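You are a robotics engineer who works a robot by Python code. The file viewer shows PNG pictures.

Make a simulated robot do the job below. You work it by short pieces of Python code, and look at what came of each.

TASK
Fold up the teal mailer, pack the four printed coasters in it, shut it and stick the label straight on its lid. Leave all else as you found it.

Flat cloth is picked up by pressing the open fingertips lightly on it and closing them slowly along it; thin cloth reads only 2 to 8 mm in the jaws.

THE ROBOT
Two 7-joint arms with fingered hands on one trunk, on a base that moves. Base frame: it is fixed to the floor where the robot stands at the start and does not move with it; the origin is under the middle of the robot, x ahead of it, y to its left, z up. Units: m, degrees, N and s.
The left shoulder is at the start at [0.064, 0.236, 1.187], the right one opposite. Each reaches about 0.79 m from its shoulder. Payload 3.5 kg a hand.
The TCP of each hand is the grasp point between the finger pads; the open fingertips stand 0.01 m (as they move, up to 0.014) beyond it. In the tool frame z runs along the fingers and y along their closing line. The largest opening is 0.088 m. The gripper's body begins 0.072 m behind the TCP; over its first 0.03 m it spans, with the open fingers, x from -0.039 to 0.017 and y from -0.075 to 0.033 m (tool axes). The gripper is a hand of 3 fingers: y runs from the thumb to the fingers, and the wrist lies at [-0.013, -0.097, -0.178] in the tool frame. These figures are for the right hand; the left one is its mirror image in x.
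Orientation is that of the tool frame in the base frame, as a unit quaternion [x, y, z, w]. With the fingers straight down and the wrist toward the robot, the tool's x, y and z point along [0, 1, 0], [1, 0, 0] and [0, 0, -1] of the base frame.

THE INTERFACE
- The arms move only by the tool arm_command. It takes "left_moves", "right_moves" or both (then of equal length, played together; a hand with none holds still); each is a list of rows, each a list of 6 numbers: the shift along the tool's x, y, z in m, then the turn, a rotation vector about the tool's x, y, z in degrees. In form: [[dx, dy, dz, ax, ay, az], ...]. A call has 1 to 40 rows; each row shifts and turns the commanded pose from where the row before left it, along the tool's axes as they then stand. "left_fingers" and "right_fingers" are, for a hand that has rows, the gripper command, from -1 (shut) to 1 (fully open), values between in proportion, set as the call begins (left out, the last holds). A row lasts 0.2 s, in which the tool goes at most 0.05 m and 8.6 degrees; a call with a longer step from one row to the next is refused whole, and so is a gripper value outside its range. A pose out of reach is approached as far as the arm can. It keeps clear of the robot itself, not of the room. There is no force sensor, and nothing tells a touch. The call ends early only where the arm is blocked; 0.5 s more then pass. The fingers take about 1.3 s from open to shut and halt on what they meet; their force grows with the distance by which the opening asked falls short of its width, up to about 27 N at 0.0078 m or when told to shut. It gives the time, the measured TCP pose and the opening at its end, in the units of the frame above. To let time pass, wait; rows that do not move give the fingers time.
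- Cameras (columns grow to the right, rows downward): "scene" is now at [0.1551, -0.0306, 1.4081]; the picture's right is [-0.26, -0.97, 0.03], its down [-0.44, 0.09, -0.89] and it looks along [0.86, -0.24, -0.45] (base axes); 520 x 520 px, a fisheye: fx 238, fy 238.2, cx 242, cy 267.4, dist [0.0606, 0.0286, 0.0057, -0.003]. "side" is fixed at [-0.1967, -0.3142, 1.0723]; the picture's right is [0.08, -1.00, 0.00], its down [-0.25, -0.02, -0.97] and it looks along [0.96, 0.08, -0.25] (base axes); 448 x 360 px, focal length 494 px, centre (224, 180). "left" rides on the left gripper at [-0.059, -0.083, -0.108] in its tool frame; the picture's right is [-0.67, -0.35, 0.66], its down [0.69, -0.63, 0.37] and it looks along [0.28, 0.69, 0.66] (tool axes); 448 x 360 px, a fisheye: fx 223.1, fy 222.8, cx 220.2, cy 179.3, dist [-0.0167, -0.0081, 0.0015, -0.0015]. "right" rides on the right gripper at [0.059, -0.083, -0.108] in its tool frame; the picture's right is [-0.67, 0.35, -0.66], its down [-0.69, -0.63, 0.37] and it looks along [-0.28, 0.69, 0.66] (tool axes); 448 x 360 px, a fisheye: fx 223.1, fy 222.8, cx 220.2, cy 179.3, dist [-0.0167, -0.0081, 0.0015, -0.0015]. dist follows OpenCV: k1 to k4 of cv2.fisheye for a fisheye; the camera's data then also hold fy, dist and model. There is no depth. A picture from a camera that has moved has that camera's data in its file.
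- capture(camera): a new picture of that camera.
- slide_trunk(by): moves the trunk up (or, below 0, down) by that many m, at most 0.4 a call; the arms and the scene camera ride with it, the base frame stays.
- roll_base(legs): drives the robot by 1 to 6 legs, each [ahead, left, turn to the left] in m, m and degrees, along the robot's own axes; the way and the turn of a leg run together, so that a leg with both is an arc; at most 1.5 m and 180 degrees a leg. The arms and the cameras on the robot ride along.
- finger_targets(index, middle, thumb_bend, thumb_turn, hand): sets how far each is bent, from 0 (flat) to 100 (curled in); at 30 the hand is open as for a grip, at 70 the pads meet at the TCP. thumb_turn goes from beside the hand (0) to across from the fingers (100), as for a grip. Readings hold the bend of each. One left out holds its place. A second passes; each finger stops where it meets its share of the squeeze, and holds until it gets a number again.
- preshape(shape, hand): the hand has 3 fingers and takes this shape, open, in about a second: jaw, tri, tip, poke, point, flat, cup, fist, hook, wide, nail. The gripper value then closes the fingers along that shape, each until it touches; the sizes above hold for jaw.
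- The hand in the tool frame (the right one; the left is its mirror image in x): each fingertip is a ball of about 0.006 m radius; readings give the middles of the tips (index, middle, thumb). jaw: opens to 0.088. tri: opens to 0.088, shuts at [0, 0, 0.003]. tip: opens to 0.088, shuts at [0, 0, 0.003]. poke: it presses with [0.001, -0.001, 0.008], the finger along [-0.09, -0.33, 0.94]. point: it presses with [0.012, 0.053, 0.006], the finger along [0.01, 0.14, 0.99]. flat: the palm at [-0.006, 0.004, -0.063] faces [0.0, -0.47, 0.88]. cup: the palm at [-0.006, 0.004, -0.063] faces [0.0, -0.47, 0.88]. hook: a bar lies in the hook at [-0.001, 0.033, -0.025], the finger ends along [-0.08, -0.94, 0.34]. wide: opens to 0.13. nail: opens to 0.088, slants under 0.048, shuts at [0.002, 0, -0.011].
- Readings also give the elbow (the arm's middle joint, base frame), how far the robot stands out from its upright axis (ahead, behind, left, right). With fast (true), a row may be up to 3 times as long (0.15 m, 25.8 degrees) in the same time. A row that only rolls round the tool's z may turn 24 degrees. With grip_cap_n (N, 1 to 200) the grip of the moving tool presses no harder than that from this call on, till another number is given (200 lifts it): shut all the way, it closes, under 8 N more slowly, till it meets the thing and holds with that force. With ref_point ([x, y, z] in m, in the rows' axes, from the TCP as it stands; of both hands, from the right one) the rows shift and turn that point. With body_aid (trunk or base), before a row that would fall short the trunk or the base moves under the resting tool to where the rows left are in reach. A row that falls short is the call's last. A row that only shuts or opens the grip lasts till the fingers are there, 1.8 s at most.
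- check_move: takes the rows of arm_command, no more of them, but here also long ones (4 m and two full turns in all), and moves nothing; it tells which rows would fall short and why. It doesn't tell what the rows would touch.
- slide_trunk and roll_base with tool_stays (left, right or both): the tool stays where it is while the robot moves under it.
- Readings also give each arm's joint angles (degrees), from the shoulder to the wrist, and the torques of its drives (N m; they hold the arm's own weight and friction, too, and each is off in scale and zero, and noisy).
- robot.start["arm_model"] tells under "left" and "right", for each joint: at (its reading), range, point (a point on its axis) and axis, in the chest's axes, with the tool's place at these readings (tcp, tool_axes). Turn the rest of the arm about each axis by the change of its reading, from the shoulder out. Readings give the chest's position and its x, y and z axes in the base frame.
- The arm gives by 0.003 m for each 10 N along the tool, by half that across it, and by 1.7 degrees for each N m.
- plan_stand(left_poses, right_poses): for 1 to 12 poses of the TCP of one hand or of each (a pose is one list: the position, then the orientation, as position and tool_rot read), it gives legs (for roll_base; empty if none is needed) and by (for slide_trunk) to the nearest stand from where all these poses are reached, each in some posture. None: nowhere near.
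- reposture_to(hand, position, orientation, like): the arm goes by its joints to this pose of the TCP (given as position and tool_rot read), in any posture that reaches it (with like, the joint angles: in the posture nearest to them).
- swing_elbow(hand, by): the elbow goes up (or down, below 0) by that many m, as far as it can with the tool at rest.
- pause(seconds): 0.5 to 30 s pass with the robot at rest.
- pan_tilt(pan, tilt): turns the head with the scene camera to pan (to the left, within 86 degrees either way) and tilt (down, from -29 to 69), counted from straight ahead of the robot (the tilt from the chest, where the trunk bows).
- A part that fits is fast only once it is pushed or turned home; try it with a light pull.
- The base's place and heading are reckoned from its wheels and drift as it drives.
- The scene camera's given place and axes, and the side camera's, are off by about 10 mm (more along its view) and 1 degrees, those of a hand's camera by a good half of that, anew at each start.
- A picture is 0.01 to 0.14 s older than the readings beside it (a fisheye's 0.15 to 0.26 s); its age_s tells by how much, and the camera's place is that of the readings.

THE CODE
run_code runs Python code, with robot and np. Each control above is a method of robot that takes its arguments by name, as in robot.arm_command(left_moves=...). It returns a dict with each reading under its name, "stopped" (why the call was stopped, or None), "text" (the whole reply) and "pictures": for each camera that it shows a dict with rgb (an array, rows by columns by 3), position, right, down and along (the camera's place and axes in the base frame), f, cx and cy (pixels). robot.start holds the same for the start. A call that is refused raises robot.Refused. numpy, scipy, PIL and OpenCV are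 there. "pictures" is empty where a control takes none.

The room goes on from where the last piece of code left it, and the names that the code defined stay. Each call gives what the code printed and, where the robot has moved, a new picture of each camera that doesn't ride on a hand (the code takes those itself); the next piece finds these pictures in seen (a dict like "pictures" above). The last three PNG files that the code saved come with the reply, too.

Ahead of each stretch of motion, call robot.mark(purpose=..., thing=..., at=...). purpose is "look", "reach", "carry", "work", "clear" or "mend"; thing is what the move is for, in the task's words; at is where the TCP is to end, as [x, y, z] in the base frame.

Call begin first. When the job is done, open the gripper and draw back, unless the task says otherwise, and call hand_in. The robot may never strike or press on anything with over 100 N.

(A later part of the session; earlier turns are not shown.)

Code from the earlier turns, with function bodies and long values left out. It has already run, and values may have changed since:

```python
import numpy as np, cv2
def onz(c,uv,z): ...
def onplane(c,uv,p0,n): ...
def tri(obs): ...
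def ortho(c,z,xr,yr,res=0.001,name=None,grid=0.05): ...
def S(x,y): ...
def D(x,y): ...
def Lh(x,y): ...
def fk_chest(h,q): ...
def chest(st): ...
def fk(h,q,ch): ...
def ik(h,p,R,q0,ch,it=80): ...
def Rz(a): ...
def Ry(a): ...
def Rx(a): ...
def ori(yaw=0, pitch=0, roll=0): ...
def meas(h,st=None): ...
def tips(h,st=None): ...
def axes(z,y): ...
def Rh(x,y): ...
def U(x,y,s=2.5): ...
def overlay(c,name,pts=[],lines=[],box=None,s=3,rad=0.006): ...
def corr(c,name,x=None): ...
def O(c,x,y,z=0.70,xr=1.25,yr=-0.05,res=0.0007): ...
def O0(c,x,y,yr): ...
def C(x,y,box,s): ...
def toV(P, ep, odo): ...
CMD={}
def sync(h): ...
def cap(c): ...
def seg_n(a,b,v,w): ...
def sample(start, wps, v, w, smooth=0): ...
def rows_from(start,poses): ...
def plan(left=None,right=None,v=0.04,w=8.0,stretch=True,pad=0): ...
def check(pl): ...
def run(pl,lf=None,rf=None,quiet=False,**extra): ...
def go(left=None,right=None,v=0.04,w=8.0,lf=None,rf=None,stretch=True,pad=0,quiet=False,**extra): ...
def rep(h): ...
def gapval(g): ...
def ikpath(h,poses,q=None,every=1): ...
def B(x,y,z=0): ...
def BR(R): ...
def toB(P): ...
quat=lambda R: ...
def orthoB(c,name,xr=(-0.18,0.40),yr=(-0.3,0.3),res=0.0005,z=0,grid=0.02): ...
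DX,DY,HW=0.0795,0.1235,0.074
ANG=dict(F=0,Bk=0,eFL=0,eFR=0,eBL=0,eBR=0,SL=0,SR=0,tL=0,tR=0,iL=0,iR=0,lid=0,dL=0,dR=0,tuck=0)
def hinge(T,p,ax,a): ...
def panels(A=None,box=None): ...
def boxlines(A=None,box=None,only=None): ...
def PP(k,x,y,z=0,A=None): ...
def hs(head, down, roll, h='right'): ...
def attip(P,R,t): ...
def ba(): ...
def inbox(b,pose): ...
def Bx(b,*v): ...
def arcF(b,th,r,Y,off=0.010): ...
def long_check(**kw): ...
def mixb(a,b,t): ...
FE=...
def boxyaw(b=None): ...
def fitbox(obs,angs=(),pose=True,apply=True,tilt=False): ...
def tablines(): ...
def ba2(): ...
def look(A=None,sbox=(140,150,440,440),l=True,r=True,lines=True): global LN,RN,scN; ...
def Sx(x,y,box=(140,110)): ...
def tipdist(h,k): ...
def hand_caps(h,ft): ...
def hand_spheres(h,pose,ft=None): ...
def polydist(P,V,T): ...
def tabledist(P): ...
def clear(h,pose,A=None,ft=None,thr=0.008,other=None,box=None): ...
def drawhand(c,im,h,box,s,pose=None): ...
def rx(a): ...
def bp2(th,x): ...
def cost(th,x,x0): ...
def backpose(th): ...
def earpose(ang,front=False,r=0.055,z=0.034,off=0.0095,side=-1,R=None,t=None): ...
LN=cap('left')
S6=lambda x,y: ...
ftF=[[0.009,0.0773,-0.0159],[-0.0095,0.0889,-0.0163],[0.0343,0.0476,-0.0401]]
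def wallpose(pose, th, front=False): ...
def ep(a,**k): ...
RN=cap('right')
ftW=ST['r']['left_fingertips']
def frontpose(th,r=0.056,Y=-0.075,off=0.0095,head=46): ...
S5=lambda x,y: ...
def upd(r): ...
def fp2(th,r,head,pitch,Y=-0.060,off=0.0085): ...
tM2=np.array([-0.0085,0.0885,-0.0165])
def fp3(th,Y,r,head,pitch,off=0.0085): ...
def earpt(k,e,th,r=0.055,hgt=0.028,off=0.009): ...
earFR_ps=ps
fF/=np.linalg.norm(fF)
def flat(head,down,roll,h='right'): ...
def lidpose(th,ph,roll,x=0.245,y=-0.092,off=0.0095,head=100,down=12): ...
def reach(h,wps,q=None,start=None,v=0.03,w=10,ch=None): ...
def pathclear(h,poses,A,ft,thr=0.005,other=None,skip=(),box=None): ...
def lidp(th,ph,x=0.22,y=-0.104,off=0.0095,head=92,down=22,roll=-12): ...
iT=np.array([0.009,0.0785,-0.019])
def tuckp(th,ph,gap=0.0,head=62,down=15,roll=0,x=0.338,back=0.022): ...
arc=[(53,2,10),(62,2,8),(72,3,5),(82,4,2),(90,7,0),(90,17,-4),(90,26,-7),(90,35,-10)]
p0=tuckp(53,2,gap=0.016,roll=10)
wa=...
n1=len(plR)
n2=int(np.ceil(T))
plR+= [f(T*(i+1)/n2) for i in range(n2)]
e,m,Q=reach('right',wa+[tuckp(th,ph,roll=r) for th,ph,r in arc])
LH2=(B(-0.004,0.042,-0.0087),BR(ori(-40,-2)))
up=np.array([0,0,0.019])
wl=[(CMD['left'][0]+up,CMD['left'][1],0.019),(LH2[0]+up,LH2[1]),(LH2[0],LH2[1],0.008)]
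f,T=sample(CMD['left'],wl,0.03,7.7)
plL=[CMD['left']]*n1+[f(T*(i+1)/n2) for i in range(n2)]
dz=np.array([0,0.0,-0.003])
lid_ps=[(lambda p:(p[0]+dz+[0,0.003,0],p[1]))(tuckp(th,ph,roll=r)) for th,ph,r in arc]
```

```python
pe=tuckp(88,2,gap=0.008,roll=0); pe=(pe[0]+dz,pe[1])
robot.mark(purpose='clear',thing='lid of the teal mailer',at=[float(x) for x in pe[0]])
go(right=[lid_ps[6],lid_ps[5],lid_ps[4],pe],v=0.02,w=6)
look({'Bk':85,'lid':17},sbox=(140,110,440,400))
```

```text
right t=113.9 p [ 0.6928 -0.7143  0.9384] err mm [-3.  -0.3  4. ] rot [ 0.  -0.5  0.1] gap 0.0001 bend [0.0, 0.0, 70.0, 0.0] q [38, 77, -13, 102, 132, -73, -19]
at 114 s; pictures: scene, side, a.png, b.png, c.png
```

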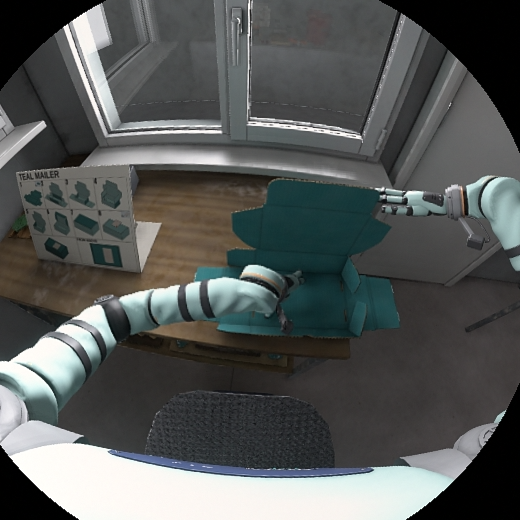

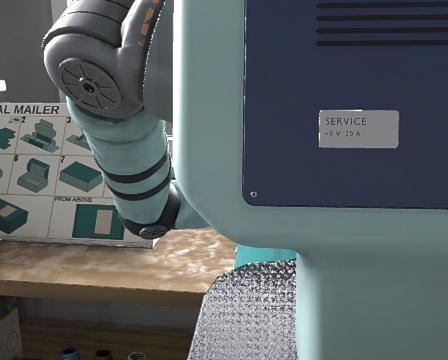

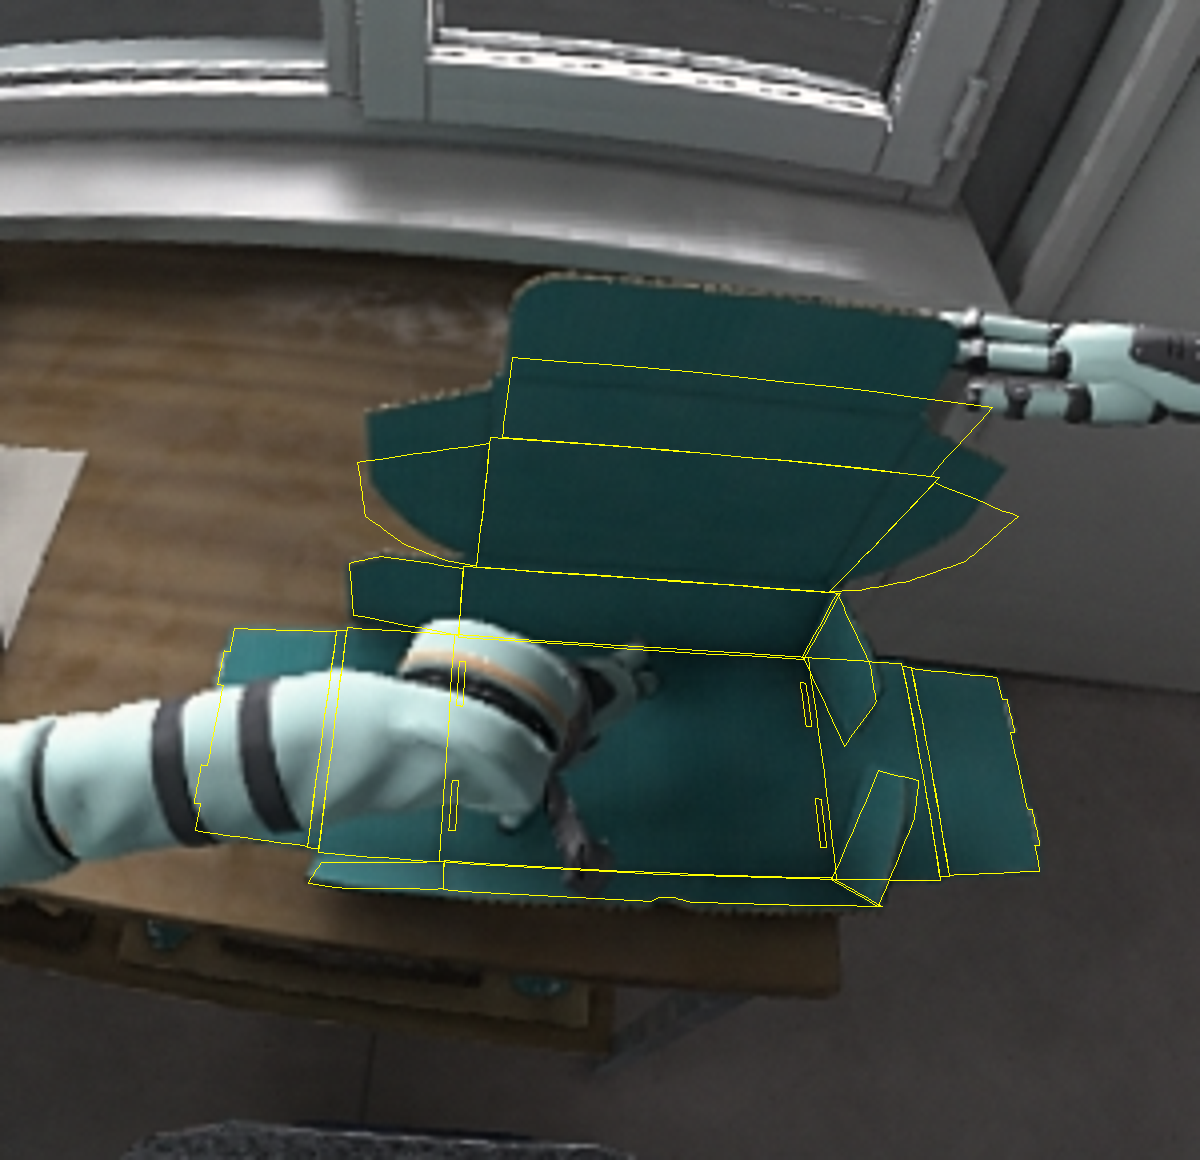

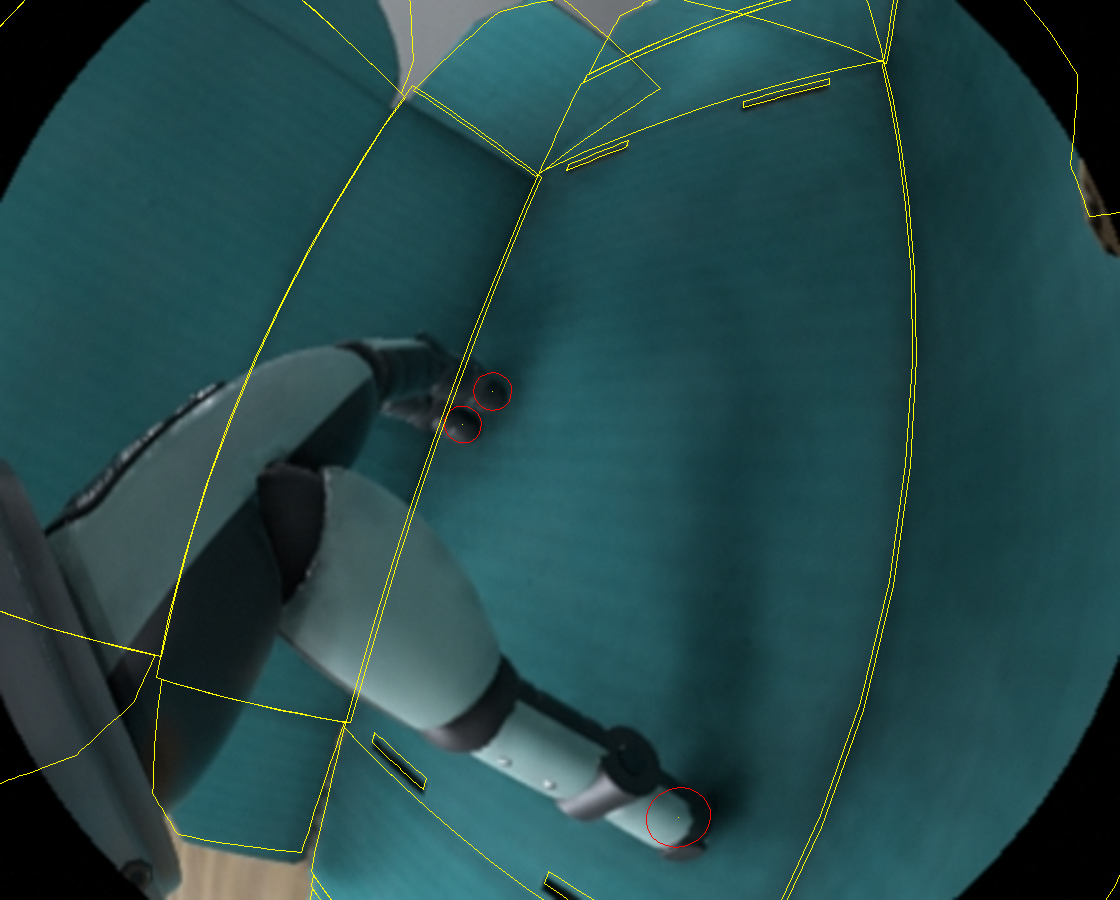

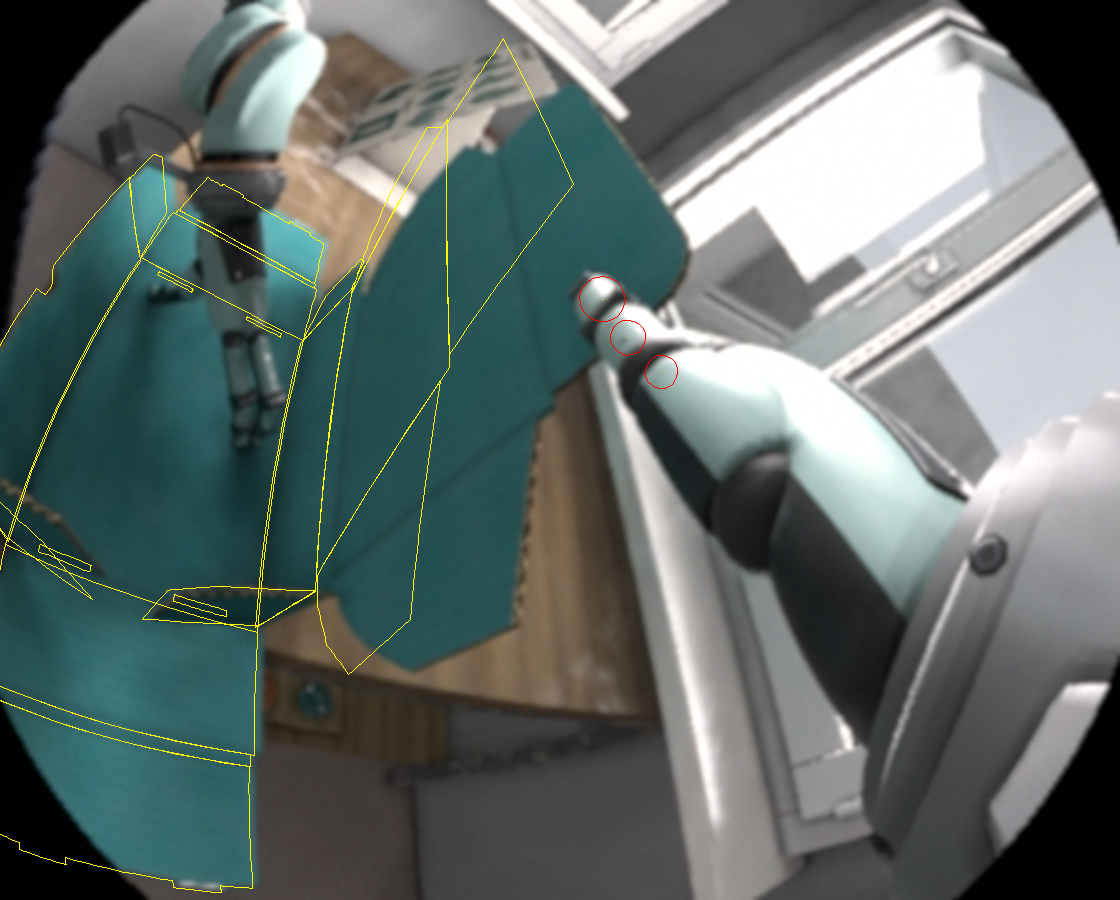

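```python
FE['dR1']=('dR',0.283,-0.177); FE['dL1']=('dL',0.283,0.177); FE['liR']=('lid',0.309,-0.109)
ANG.update(Bk=80,lid=10)
fitbox([(RN,'hR',U(337,595)),(RN,'dR1',U(515,627)),(RN,'liR',U(553,400)),(scN,'dR1',Sx(1005,467)),(scN,'dL1',Sx(365,410)),(LN,'hR',U(398,100))],angs=('Bk','lid'),pose=False)
print(clear('right',meas('right'),None,None,0.03))
overlay(RN,'c.png',tips('right'),boxlines(),s=2.5); overlay(scN,'a.png',[],boxlines(),box=(140,110,440,400),s=4)
```

```text
pose [ 0.6161 -0.5496 -0.3568] {'Bk': np.float64(75.0), 'lid': np.float64(18.3)} res [-0.2  1.6  1.1  0.3 -3.3 -0.4  1.4 -1.  -0.3 -1.   1.3  0.3]
{'lid:f': 28, 'tuck:f': -1, 'tuck:th': 15}
at 114 s; pictures: c.png, a.png
```

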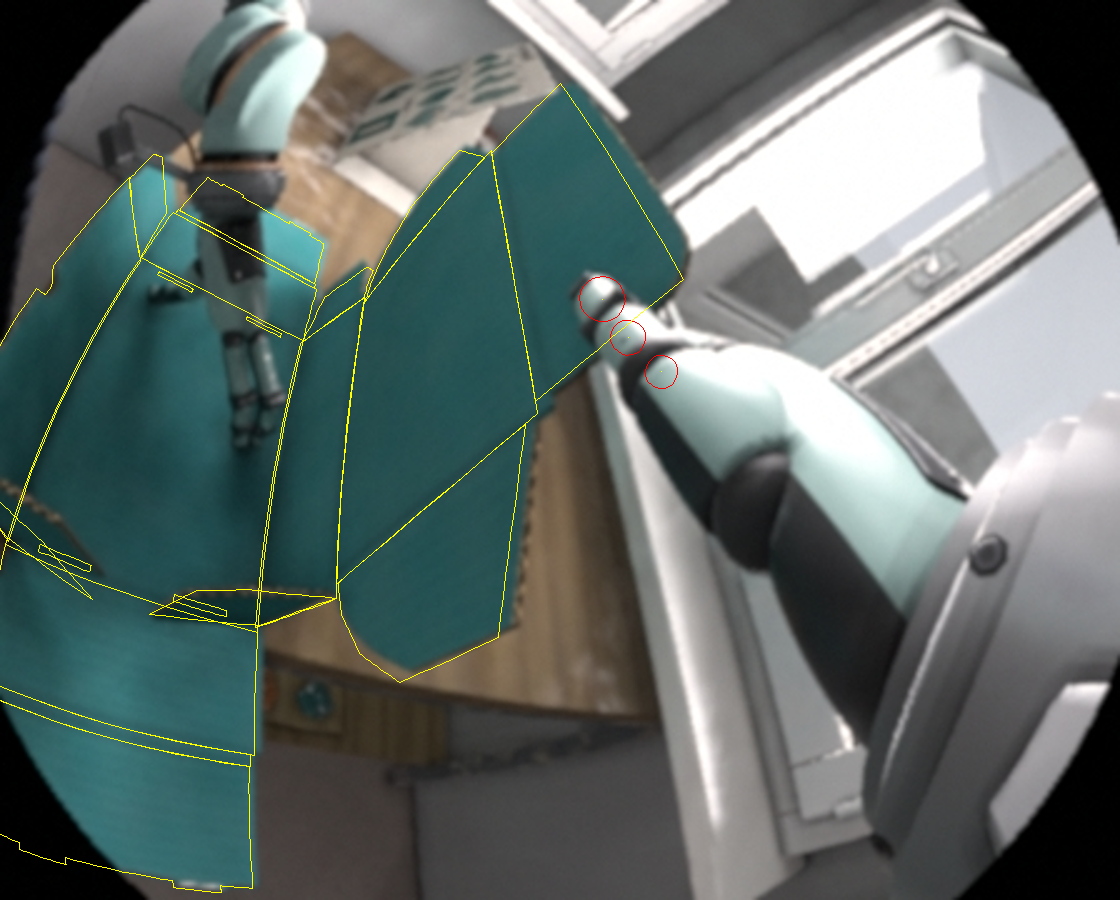

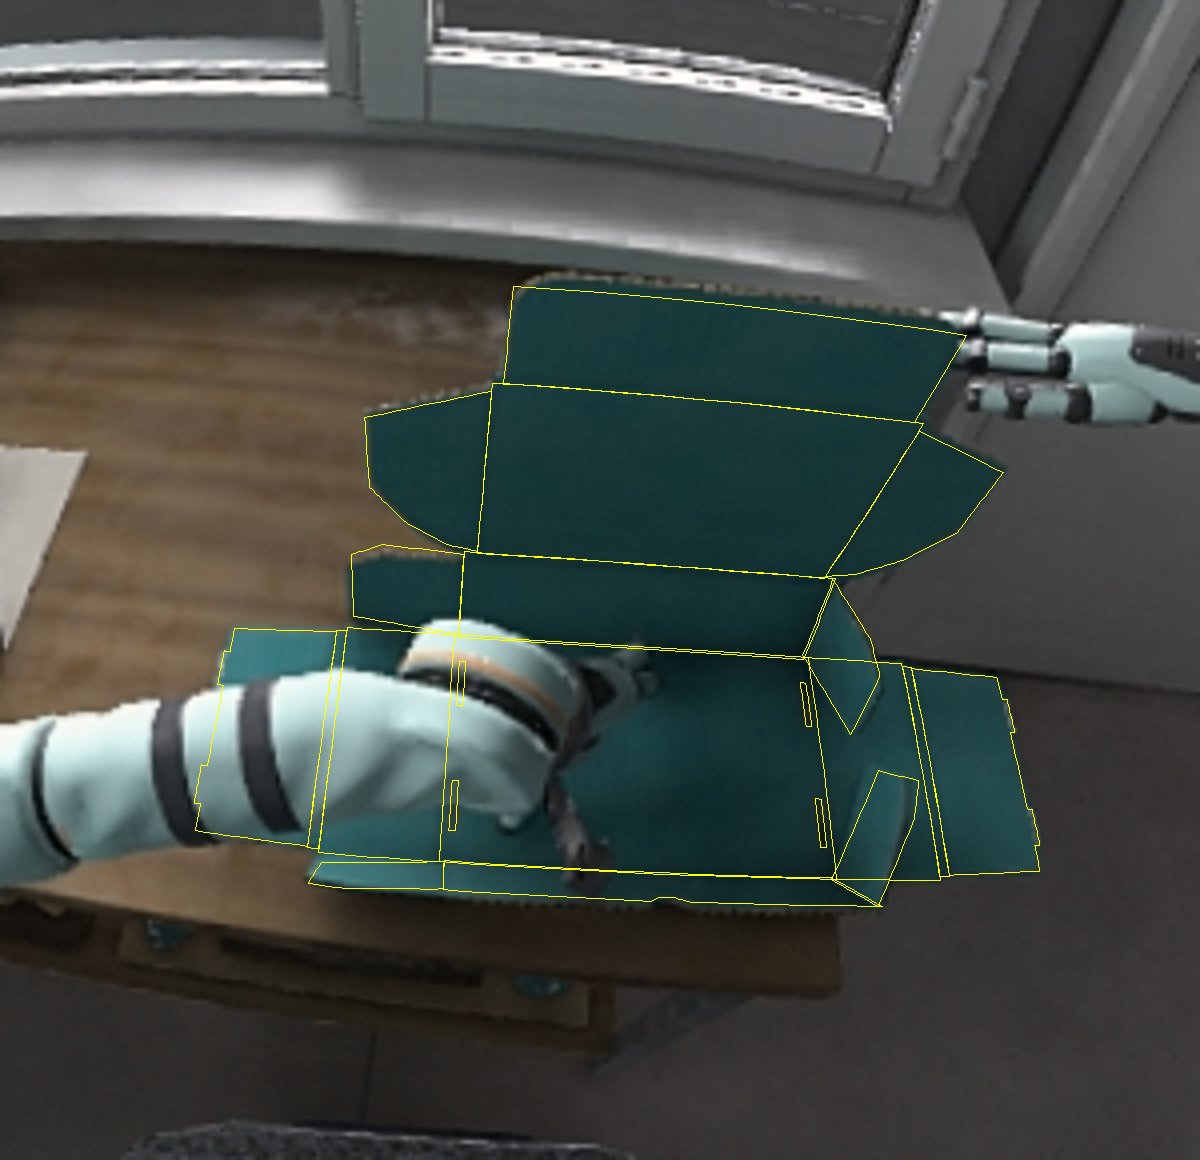

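```python
def lp(th,ph,r,gap=0.0):
    p=tuckp(th,ph,gap=gap,roll=r); return (p[0]+dz+[0,0.003,0],p[1])
w=[lp(90,10,0),lp(90,22,-5),lp(90,35,-10),lp(90,44.5,-14)+(0.015,),lp(90,35,-10)+(0.018,),lp(90,22,-5)+(0.018,),lp(86,14,0)+(0.016,),lp(80,11,2,0.006)+(0.012,),lp(76,8,3,0.012)+(0.014,)]
print(clear('right',w[3][:2],{'Bk':90,'lid':44},ftF,0.008,other=(meas('left'),ftW)), reach('right',w)[:2])
robot.mark(purpose='work',thing='lid hinge of the teal mailer',at=[float(x) for x in w[3][0]])
go(right=w,v=0.03,w=6)
look({'Bk':72,'lid':24},sbox=(140,110,440,400))
```

```text
{'lid:f': 7, 'tuck:f': -5} (np.float64(6.534017993821975e-05), np.float64(13.272078404624835))
right t=118.0 p [ 0.7299 -0.7113  0.933 ] err mm [-1.3  0.8  3.2] rot [-0.  -0.2  0.3] gap 0.0806 bend [1.0, 0.0, 70.0, 0.0] q [48, 73, -21, 92, 133, -77, -19]
at 118 s; pictures: scene, side, a.png, b.png, c.png
```

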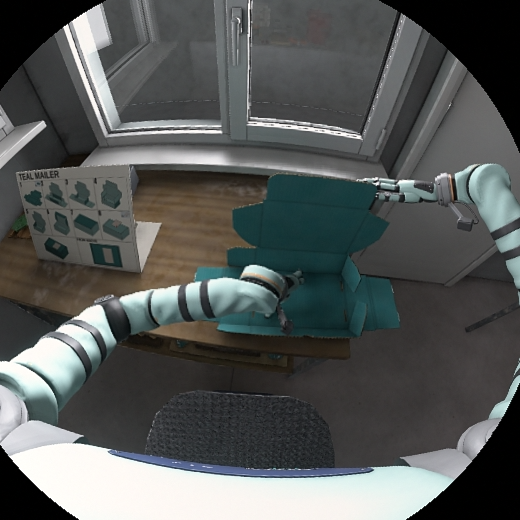

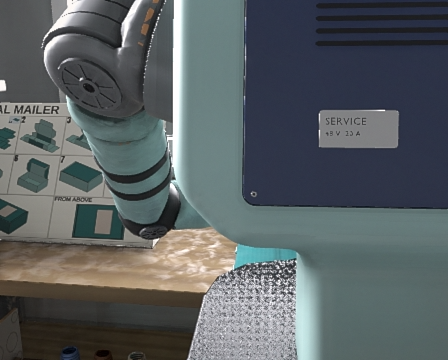

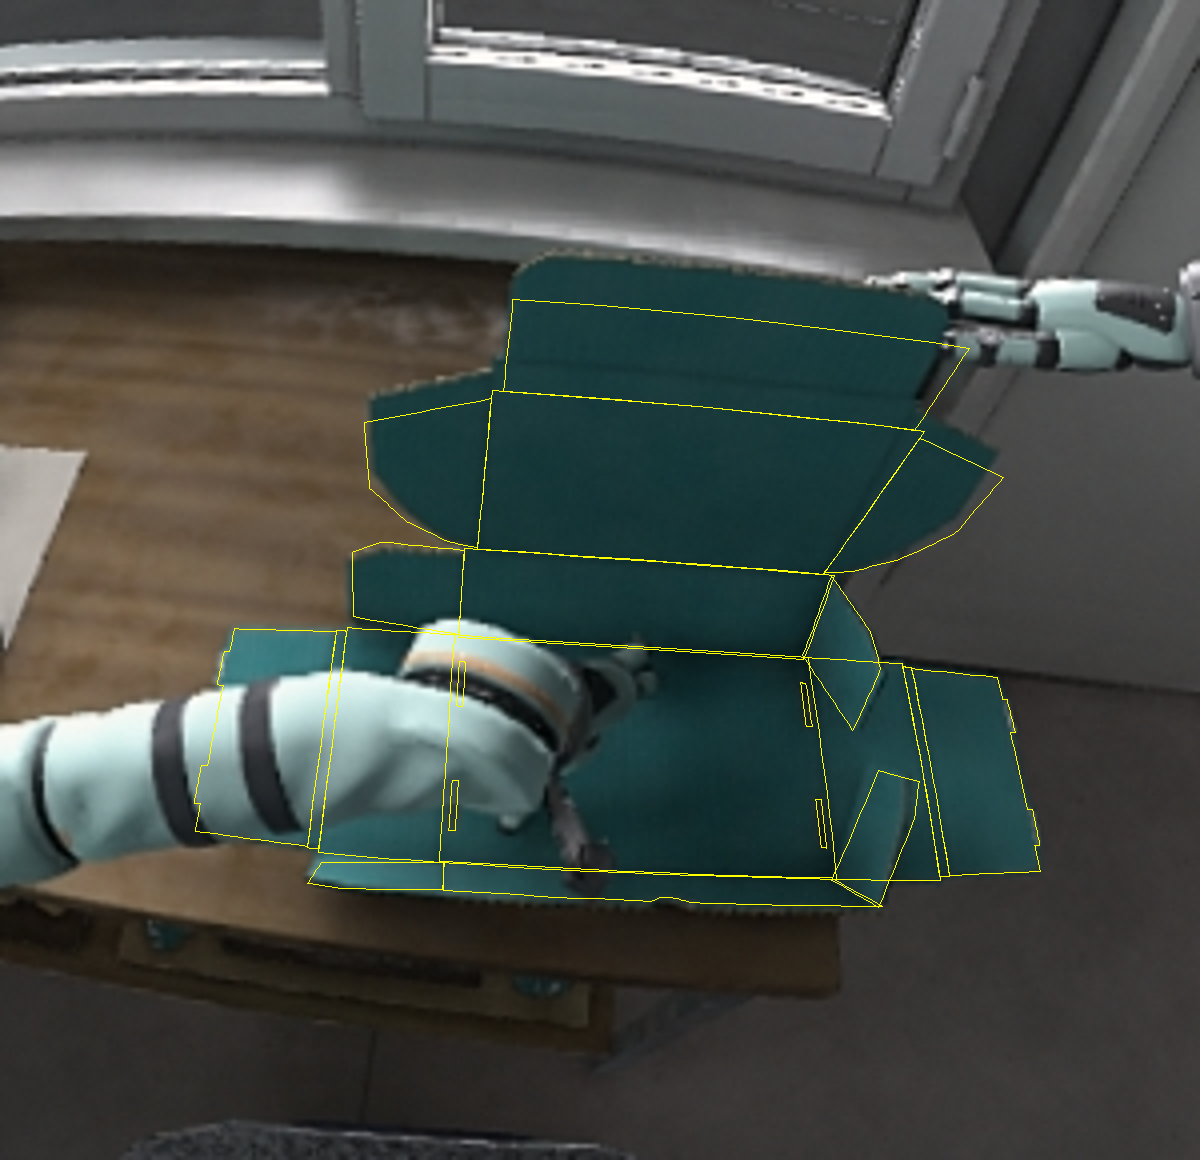

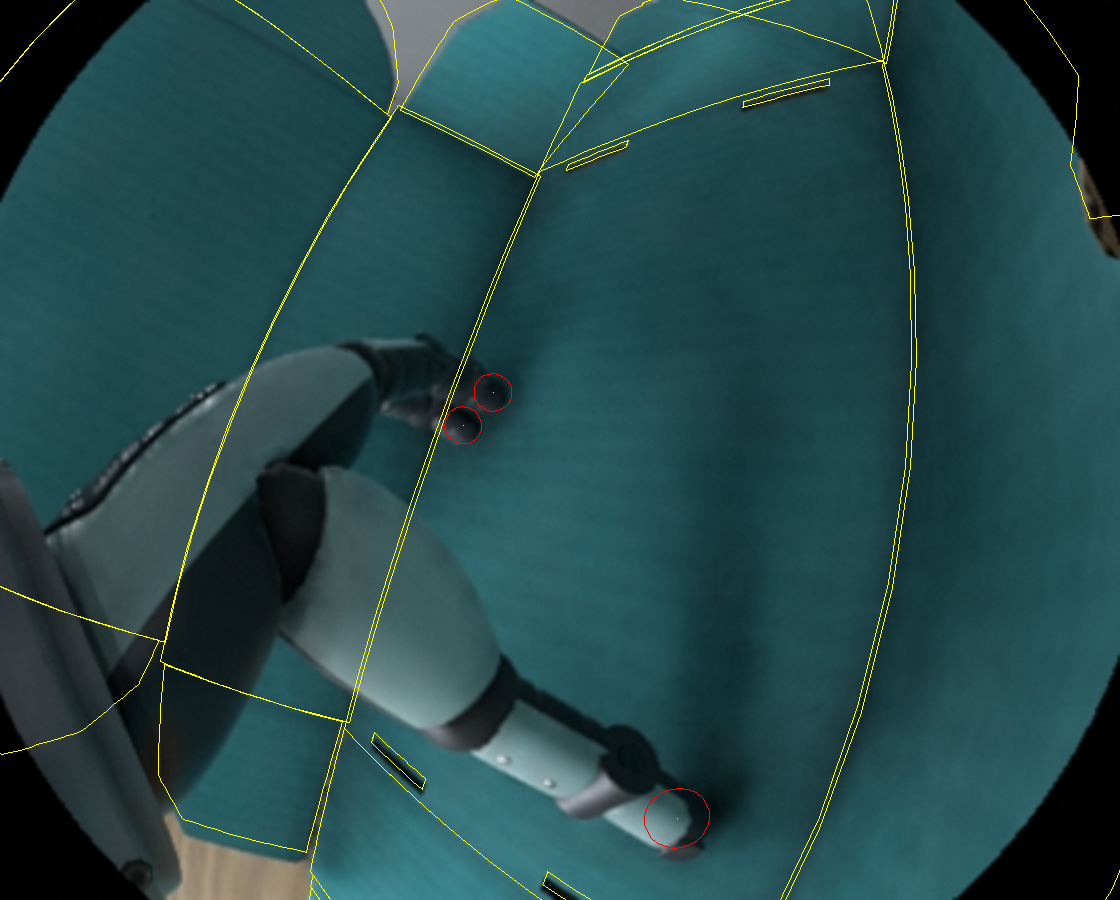

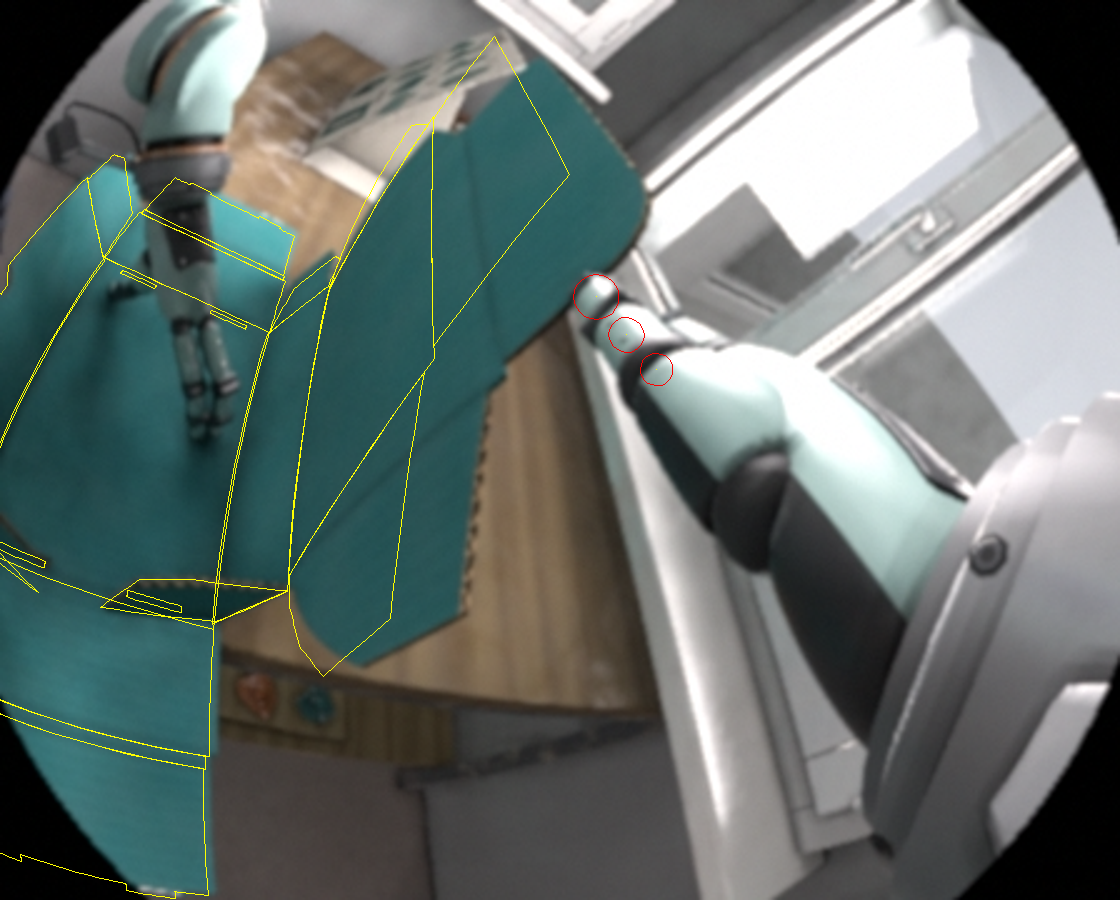

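```python
fitbox([(RN,'hR',U(291,592)),(RN,'dR1',U(463,612)),(RN,'liR',U(505,370)),(scN,'dR1',Sx(997,452)),(scN,'dL1',Sx(370,398)),(LN,'hR',U(395,108))],angs=('Bk','lid'),pose=False)
print(clear('right',meas('right'),None,None,0.03))
overlay(RN,'c.png',tips('right'),boxlines(),s=2.5); overlay(scN,'a.png',[],boxlines(),box=(140,110,440,400),s=4)
```

```text
pose [ 0.6161 -0.5496 -0.3568] {'Bk': np.float64(70.6), 'lid': np.float64(18.3)} res [-0.2  0.3  0.5  2.1 -2.7 -0.1  1.3 -1.9 -0.8 -2.5  0.9 -0.1]
{'tuck:f': 16, 'tuck:th': -1}
at 118 s; pictures: c.png, a.png
```

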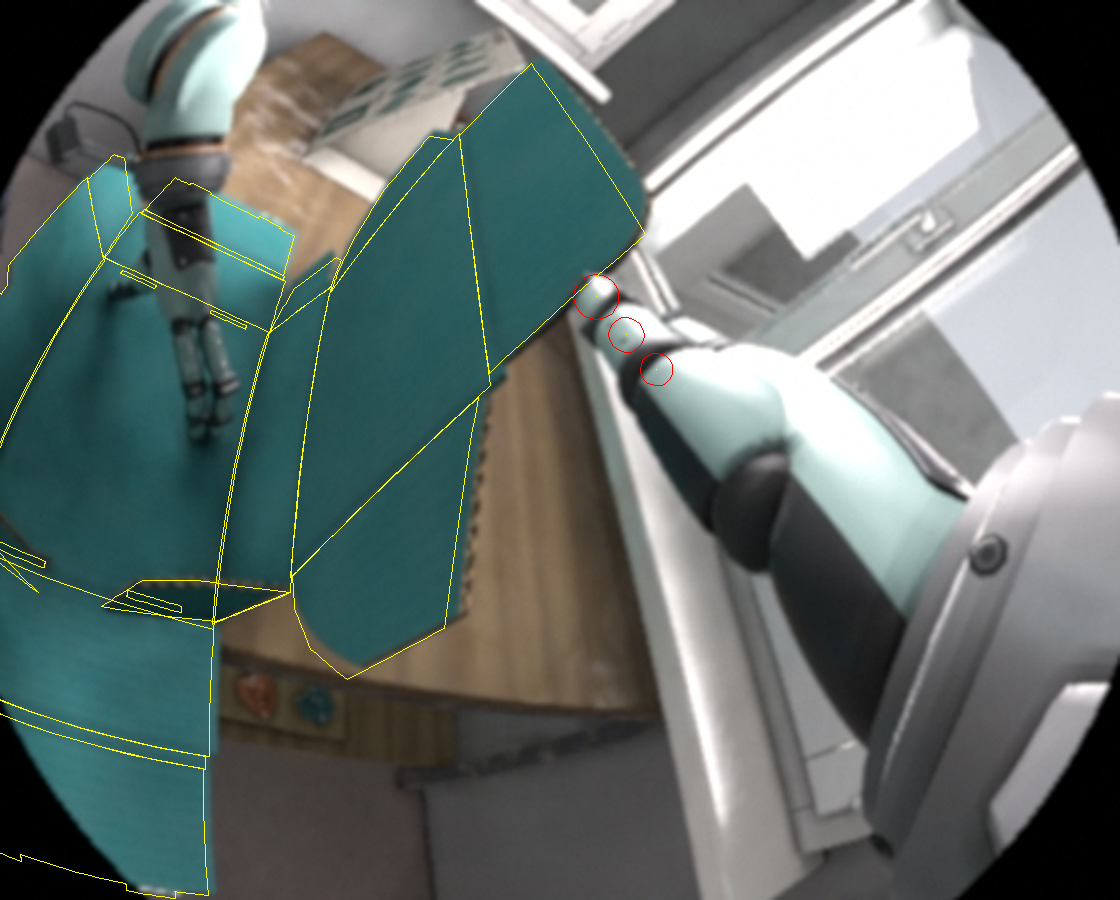

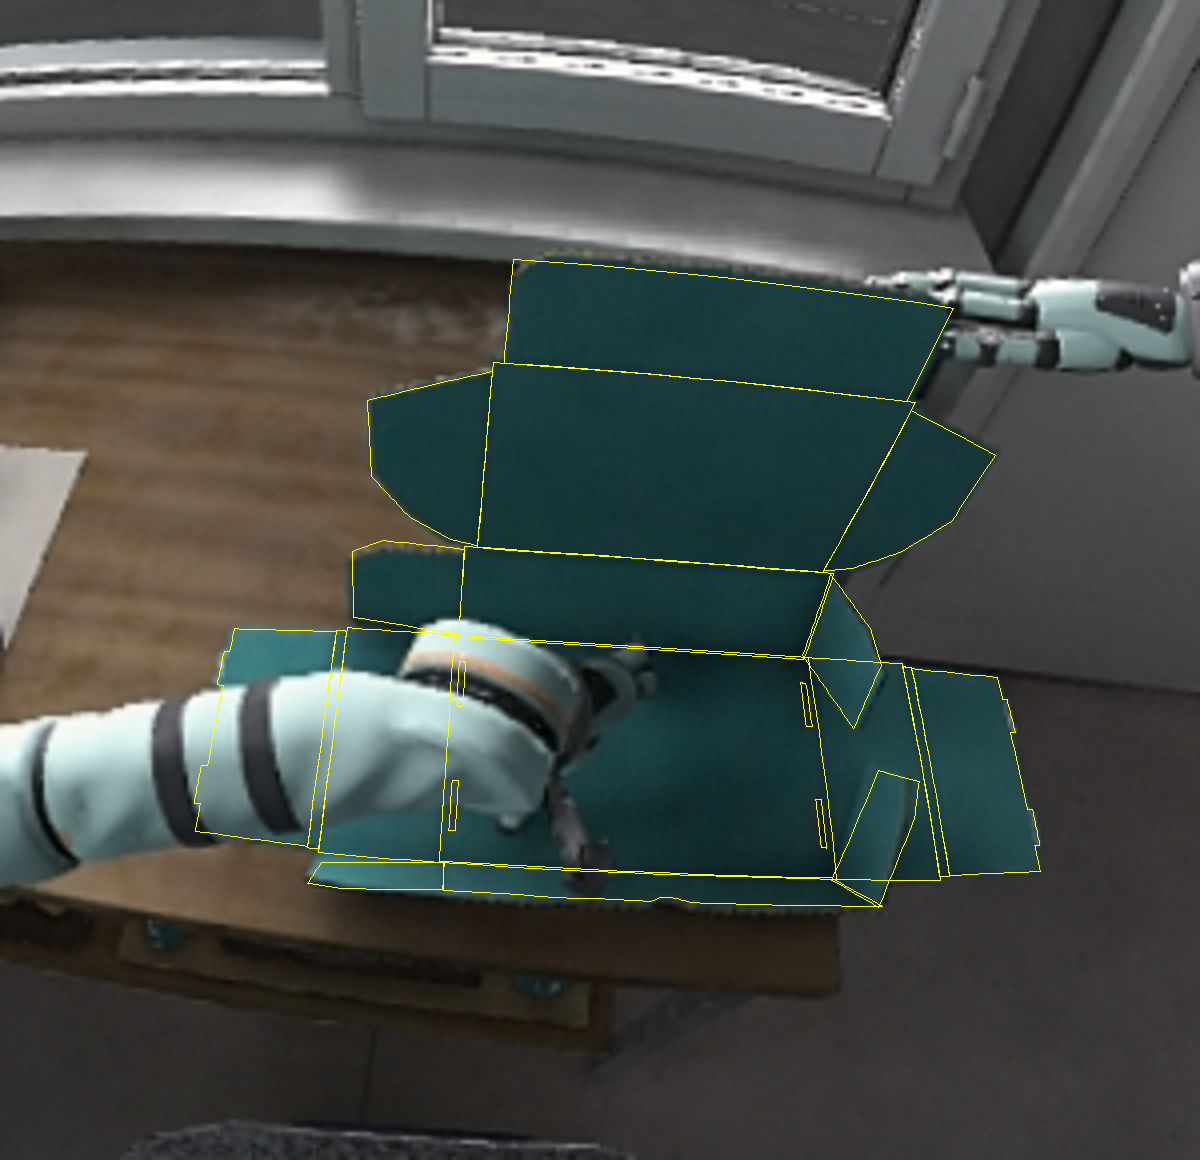

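```python
ANG.update(Bk=70,lid=18,eFR=72)
def ftJ(g): 
    y=g/2+0.006; return [[0.005,y-0.0005,0.003],[-0.009,y,0.003],[0,-y,0.0016]]
def jawF(u,v,p,g,head=90,X=0.0,s=-1,roll=0):
    # pose from the finger-pair tip position in side-wall coordinates (u inward, v up)
    R=BR(ori(-s*head,p,roll)); return attip(B(X,s*(DY-u),v),R,[0.002*s,g/2+0.006,0.003])
def jawT(u,v,p,g,head=90,X=0.0,s=-1,roll=0):
    R=BR(ori(-s*head,p,roll)); return attip(B(X,s*(DY-u),v),R,[0.0,-g/2-0.006,0.0016])
def minS(h,pose,ft,n='R',rho=0):
    P,r,K=hand_spheres(h,pose,ft)
    for S in np.arange(120,-20,-1.):
        V,T=panels({'S'+n:S,'t'+n:rho/2,'i'+n:rho/2})
        d=np.array([polydist(P,V[k+n],T[k+n])-r for k in 'Sti']).min(0)
        if d.min()<0:
            i=d.argmin(); q=toB(P[i]); return S,K[i],round(float(np.hypot(abs(q[1])-DY,q[2])),3)
g=0.07
raiseK=[(-0.062,-0.036,62,72),(-0.06,0.0,62,76),(-0.052,0.03,62,80),(-0.036,0.054,64,84),(-0.018,0.07,68,88),(-0.006,0.086,72,90),(0.004,0.104,74,90),(0.015,0.112,73,90),(0.034,0.105,59,90),(0.046,0.095,48,90)]
ps=[jawF(u,v,p,g,hd,X=-0.008) for u,v,p,hd in raiseK]
for k,p in zip(raiseK,ps):
    th=toB(p[0]+p[1]@np.array(ftJ(g)[2]))
    print(k,minS('right',p,ftJ(g)),'thumb',round(th[1]+DY,3),round(th[2],3),{a:b for a,b in clear('right',p,None,ftJ(g),0.012,other=(meas('left'),ftW)).items() if a[:2] not in('SR','tR','iR')})
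pre=jawF(-0.075,-0.04,60,g,62,X=-0.125)
wf=[attip(B(-0.03,-0.17,0.2),BR(flat(62,20,0)),tM2),attip(B(-0.15,-0.135,0.08),BR(flat(58,20,0)),tM2),attip(B(-0.135,-0.10,0.04),BR(flat(56,18,0)),tM2),attip(B(-0.088,-0.10,0.05),BR(flat(56,18,0)),tM2),attip(B(-0.13,-0.12,0.04),BR(flat(56,12,0)),tM2)]
e,m,Q=reach('right',wf+[pre]+ps); print(e,m); print(Q[::2].round())
```

```text
(-0.062, -0.036, 62, 72) (np.float64(0.0), np.str_('f'), 0.095) thumb -0.099 -0.108 {}
(-0.06, 0.0, 62, 76) (np.float64(21.0), np.str_('f'), 0.096) thumb -0.098 -0.072 {}
(-0.052, 0.03, 62, 80) (np.float64(41.0), np.str_('f'), 0.078) thumb -0.091 -0.042 {}
(-0.036, 0.054, 64, 84) (np.float64(63.0), np.str_('f'), 0.064) thumb -0.073 -0.019 {}
(-0.018, 0.07, 68, 88) (np.float64(81.0), np.str_('f'), 0.072) thumb -0.05 -0.006 {}
(-0.006, 0.086, 72, 90) (np.float64(90.0), np.str_('f'), 0.086) thumb -0.033 0.008 {}
(0.004, 0.104, 74, 90) (np.float64(96.0), np.str_('f'), 0.104) thumb -0.02 0.026 {'eFR:th': 7}
(0.015, 0.112, 73, 90) (np.float64(101.0), np.str_('f'), 0.113) thumb -0.01 0.034 {'eFR:th': 3}
(0.034, 0.105, 59, 90) (np.float64(111.0), np.str_('f'), 0.11) thumb -0.009 0.035 {'eFR:th': 3}
(0.046, 0.095, 48, 90) (np.float64(119.0), np.str_('f'), 0.106) thumb -0.01 0.035 {'eFR:th': 3}
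0.023683918277986812 0.4022912346424903
[[  41.   77.  -16.   97.  134.  -75.  -20.]
 [  22.   83.   -4.  106.  137.  -71.  -25.]
 [  -2.   84.   16.  114.  138.  -70.  -29.]
 [ -19.   76.   33.  119.  137.  -76.  -29.]
 [ -26.   66.   33.  127.  129.  -75.  -30.]
 [ -32.   56.   31.  133.  121.  -74.  -33.]
 [ -37.   45.   27.  136.  113.  -74.  -39.]
 [ -31.   39.   16.  134.  101.  -71.  -38.]
 [ -25.   41.   15.  130.  103.  -71.  -36.]
 [ -28.   34.   18.  117.  124.  -74.  -62.]
 [ -17.   30.   17.   90.  151.  -93.  -79.]
 [   6.   15.   43.   60.  164. -145.  -54.]
 [  17.   22.   36.   46.  163. -143.  -59.]
 [  31.   28.   35.   26.  163. -153.  -58.]]
at 118 s; pictures: none, as the robot has not moved
```

```python
for (u,v) in ((-0.062,-0.036),(-0.018,0.07),(0.015,0.112),(0.046,0.08)):
    print(u,v)
    for hd in (50,65,78,90):
        s=''
        for p in (0,20,35,45,55,65,75):
            e,m,Q=reach('right',[jawF(-0.1,0.1,25,g,55,X=-0.03),jawF(u,v,p,g,hd,X=-0.008)],v=0.05,w=15)
            s+=' %2d:%s'%(p,'%3d'%m if e<0.003 else '  x')
        print('  head',hd,s,Q[-1].round())
```

```text
-0.062 -0.036
  head 50   0: 26 20: 26 35: 27 45: 22 55: 12 65:  2 75:  4 [  23.   15.   52.   35.  159. -139.  -72.]
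  head 65   0: 26 20: 26 35: 21 45: 12 55:  3 65:  4 75:  x [  37.   27.   51.    5.  162. -164.  -58.]
  head 78   0: 26 20: 25 35: 13 45:  4 55:  4 65:  x 75:  x [  31.   26.   58.   20.  163. -164.  -40.]
  head 90   0: 26 20: 21 35:  6 45:  4 55:  x 65:  x 75:  x [  36.   31.   36.   18.  163. -164.  -35.]
-0.018 0.07
  head 50   0: 19 20: 24 35: 26 45: 26 55: 21 65: 10 75:  2 [  2.  15.  20.  83. 162. -92. -81.]
  head 65   0: 26 20: 26 35: 25 45: 16 55:  8 65:  5 75:  2 [  17.    9.   40.   71.  162. -130.  -48.]
  head 78   0: 27 20: 25 35: 13 45:  5 55:  4 65:  x 75:  x [  23.   14.   39.   60.  163. -151.  -34.]
  head 90   0: 26 20: 17 35:  5 45:  2 55:  x 65:  x 75:  x [  22.   19.   37.   68.  162. -148.  -27.]
0.015 0.112
  head 50   0: 13 20: 15 35: 21 45: 26 55: 26 65: 18 75:  8 [ -1.  14.  17.  97. 155. -80. -80.]
  head 65   0: 21 20: 26 35: 26 45: 22 55: 14 65:  5 75:  4 [   9.   14.   23.   86.  160. -104.  -61.]
  head 78   0: 27 20: 26 35: 17 45: 10 55:  2 65:  2 75:  x [  22.    5.   42.   78.  161. -142.  -28.]
  head 90   0: 26 20: 18 35:  7 45:  4 55:  x 65:  x 75:  x [  20.   15.   37.   80.  161. -140.  -24.]
0.046 0.08
  head 50   0: 12 20: 15 35: 22 45: 27 55: 27 65: 20 75: 10 [ -1.  10.  14.  93. 154. -81. -85.]
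  head 65   0: 20 20: 25 35: 26 45: 26 55: 18 65:  9 75:  0 [  7.  19.  10.  82. 164. -95. -77.]
  head 78   0: 26 20: 26 35: 24 45: 16 55:  7 65:  4 75:  0 [  20.    9.   30.   72.  164. -133.  -44.]
  head 90   0: 26 20: 25 35: 14 45:  5 55:  3 65:  x 75:  x [  24.   20.   15.   62.  163. -134.  -46.]
at 118 s; pictures: none, as the robot has not moved
```

```python
for (u,v) in ((-0.062,-0.036),(-0.018,0.07),(0.015,0.112),(0.046,0.08)):
    print(u,v)
    for ro in (-15,-30,-45):
        s=''
        for p in (0,20,35,45,55,65,75):
            e,m,Q=reach('right',[jawF(-0.1,0.1,25,g,55,X=-0.03),jawF(u,v,p,g,90,X=-0.008,roll=ro)],v=0.05,w=15)
            s+=' %2d:%s'%(p,'%3d'%m if e<0.003 else '  x')
        print('  roll',ro,s,Q[-1].round())
```

```text
-0.062 -0.036
  roll -15   0: 26 20: 26 35: 13 45:  4 55:  4 65:  x 75:  x [  31.   26.   41.   21.  164. -164.  -49.]
  roll -30   0: 27 20: 26 35: 20 45: 10 55:  5 65:  2 75:  x [  37.   27.   50.    3.  162. -164.  -67.]
  roll -45   0: 26 20: 27 35: 22 45: 13 55:  4 65:  3 75:  2 [  31.   19.   69.   17.  155. -157.  -76.]
-0.018 0.07
  roll -15   0: 26 20: 26 35: 15 45:  6 55:  3 65:  x 75:  x [  23.   13.   40.   61.  163. -150.  -38.]
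  roll -30   0: 23 20: 26 35: 23 45: 15 55:  7 65:  4 75:  1 [  18.    8.   42.   71.  163. -132.  -55.]
  roll -45   0: 19 20: 27 35: 26 45: 20 55: 13 65:  6 75:  4 [   7.    7.   32.   80.  159. -106.  -82.]
0.015 0.112
  roll -15   0: 24 20: 27 35: 18 45: 10 55:  3 65:  2 75:  x [  22.    4.   43.   78.  161. -141.  -32.]
  roll -30   0: 16 20: 26 35: 27 45: 20 55: 12 65:  5 75:  4 [   9.   12.   25.   86.  160. -106.  -68.]
  roll -45   0: 12 20: 21 35: 26 45: 26 55: 19 65: 12 75:  6 [  1.  11.  20.  94. 158. -87. -90.]
0.046 0.08
  roll -15   0: 23 20: 26 35: 25 45: 16 55:  8 65:  4 75:  0 [  20.    8.   31.   72.  163. -133.  -48.]
  roll -30   0: 16 20: 26 35: 26 45: 25 55: 16 65:  8 75:  0 [  7.  16.  13.  82. 163. -98. -83.]
  roll -45   0: 12 20: 22 35: 27 45: 27 55: 23 65: 15 75:  7 [  2.   7.  18.  89. 156. -89. -94.]
at 118 s; pictures: none, as the robot has not moved
```

```python
c0=CMD['right']
w0=[(c0[0]-c0[1]@fF*0.045+[0,-0.012,0],c0[1],0.03)]
wf=[attip(B(-0.03,-0.175,0.19),BR(flat(62,18,0)),tM2),attip(B(-0.15,-0.15,0.09),BR(flat(58,18,0)),tM2),attip(B(-0.142,-0.108,0.038),BR(flat(56,16,0)),tM2)]
wp=[attip(B(-0.112,-0.100,0.044),BR(flat(56,16,0)),tM2)+(0.018,),attip(B(-0.0875,-0.100,0.050),BR(flat(56,16,0)),tM2)+(0.012,),attip(B(-0.108,-0.104,0.047),BR(flat(56,14,0)),tM2)+(0.012,),attip(B(-0.14,-0.15,0.04),BR(flat(58,8,0)),tM2)+(0.03,)]
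pl=plan(right=w0+wf,v=0.045); print(pathclear('right',pl['right'][1:],None,ftF,0.012,other=(meas('left'),ftW)))
print(clear('right',wp[1][:2],{'F':90},ftF,0.012,other=(meas('left'),ftW)),clear('left',meas('left'),{'F':90},None,0.012))
print(clear('right',wp[-1][:2],{'F':75},ftJ(0.088),0.02))
print(reach('right',w0+wf+wp)[:2])
pl=plan(right=w0+wf+wp,v=0.045); check(pl);
```

```text
{}
{'F:f': -1, 'eFR:f': 9} {'base:f': 0, 'base:th': 1, 'table:f': 3, 'table:th': 4}
{}
(np.float64(0.00016206908820237843), np.float64(10.805405366039338))
every row is in reach
right fingertips at the last pose, as now bent (base frame): [[0.454, -0.697, 0.765], [0.476, -0.699, 0.763], [0.415, -0.716, 0.771]]
at 118 s; pictures: scene, side
```

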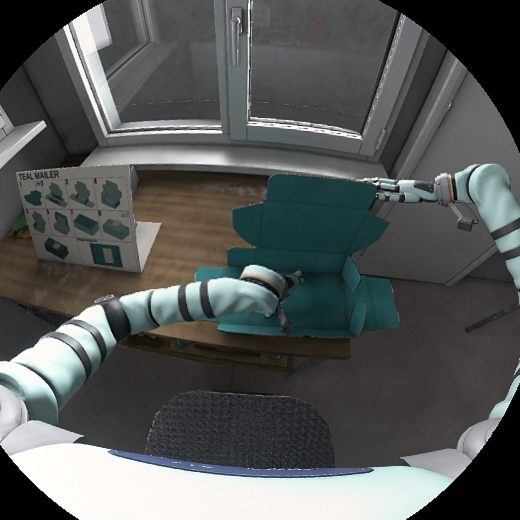

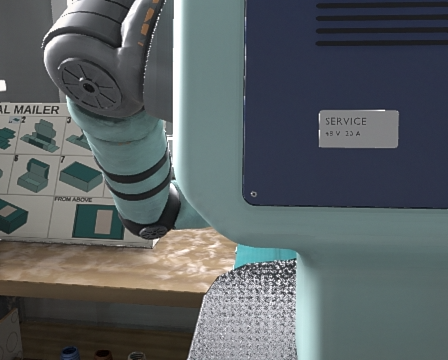

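```python
robot.mark(purpose='work',thing='front wall of the teal mailer',at=[float(x) for x in wp[1][0]])
run(pl)
upd(robot.preshape(shape='jaw',hand='right'))
ANG.update(F=75)
look(sbox=(140,110,440,400))
```

```text
right t=122.4 p [ 0.4268 -0.7595  0.718 ] err mm [0.3 0.1 1.7] rot [ 0.2 -0.4 -0. ] gap 0.0806 bend [1.0, 0.0, 70.0, 0.0] q [-33, 40, 20, 120, 126, -72, -62]
at 123 s; pictures: scene, side, a.png, b.png, c.png
```

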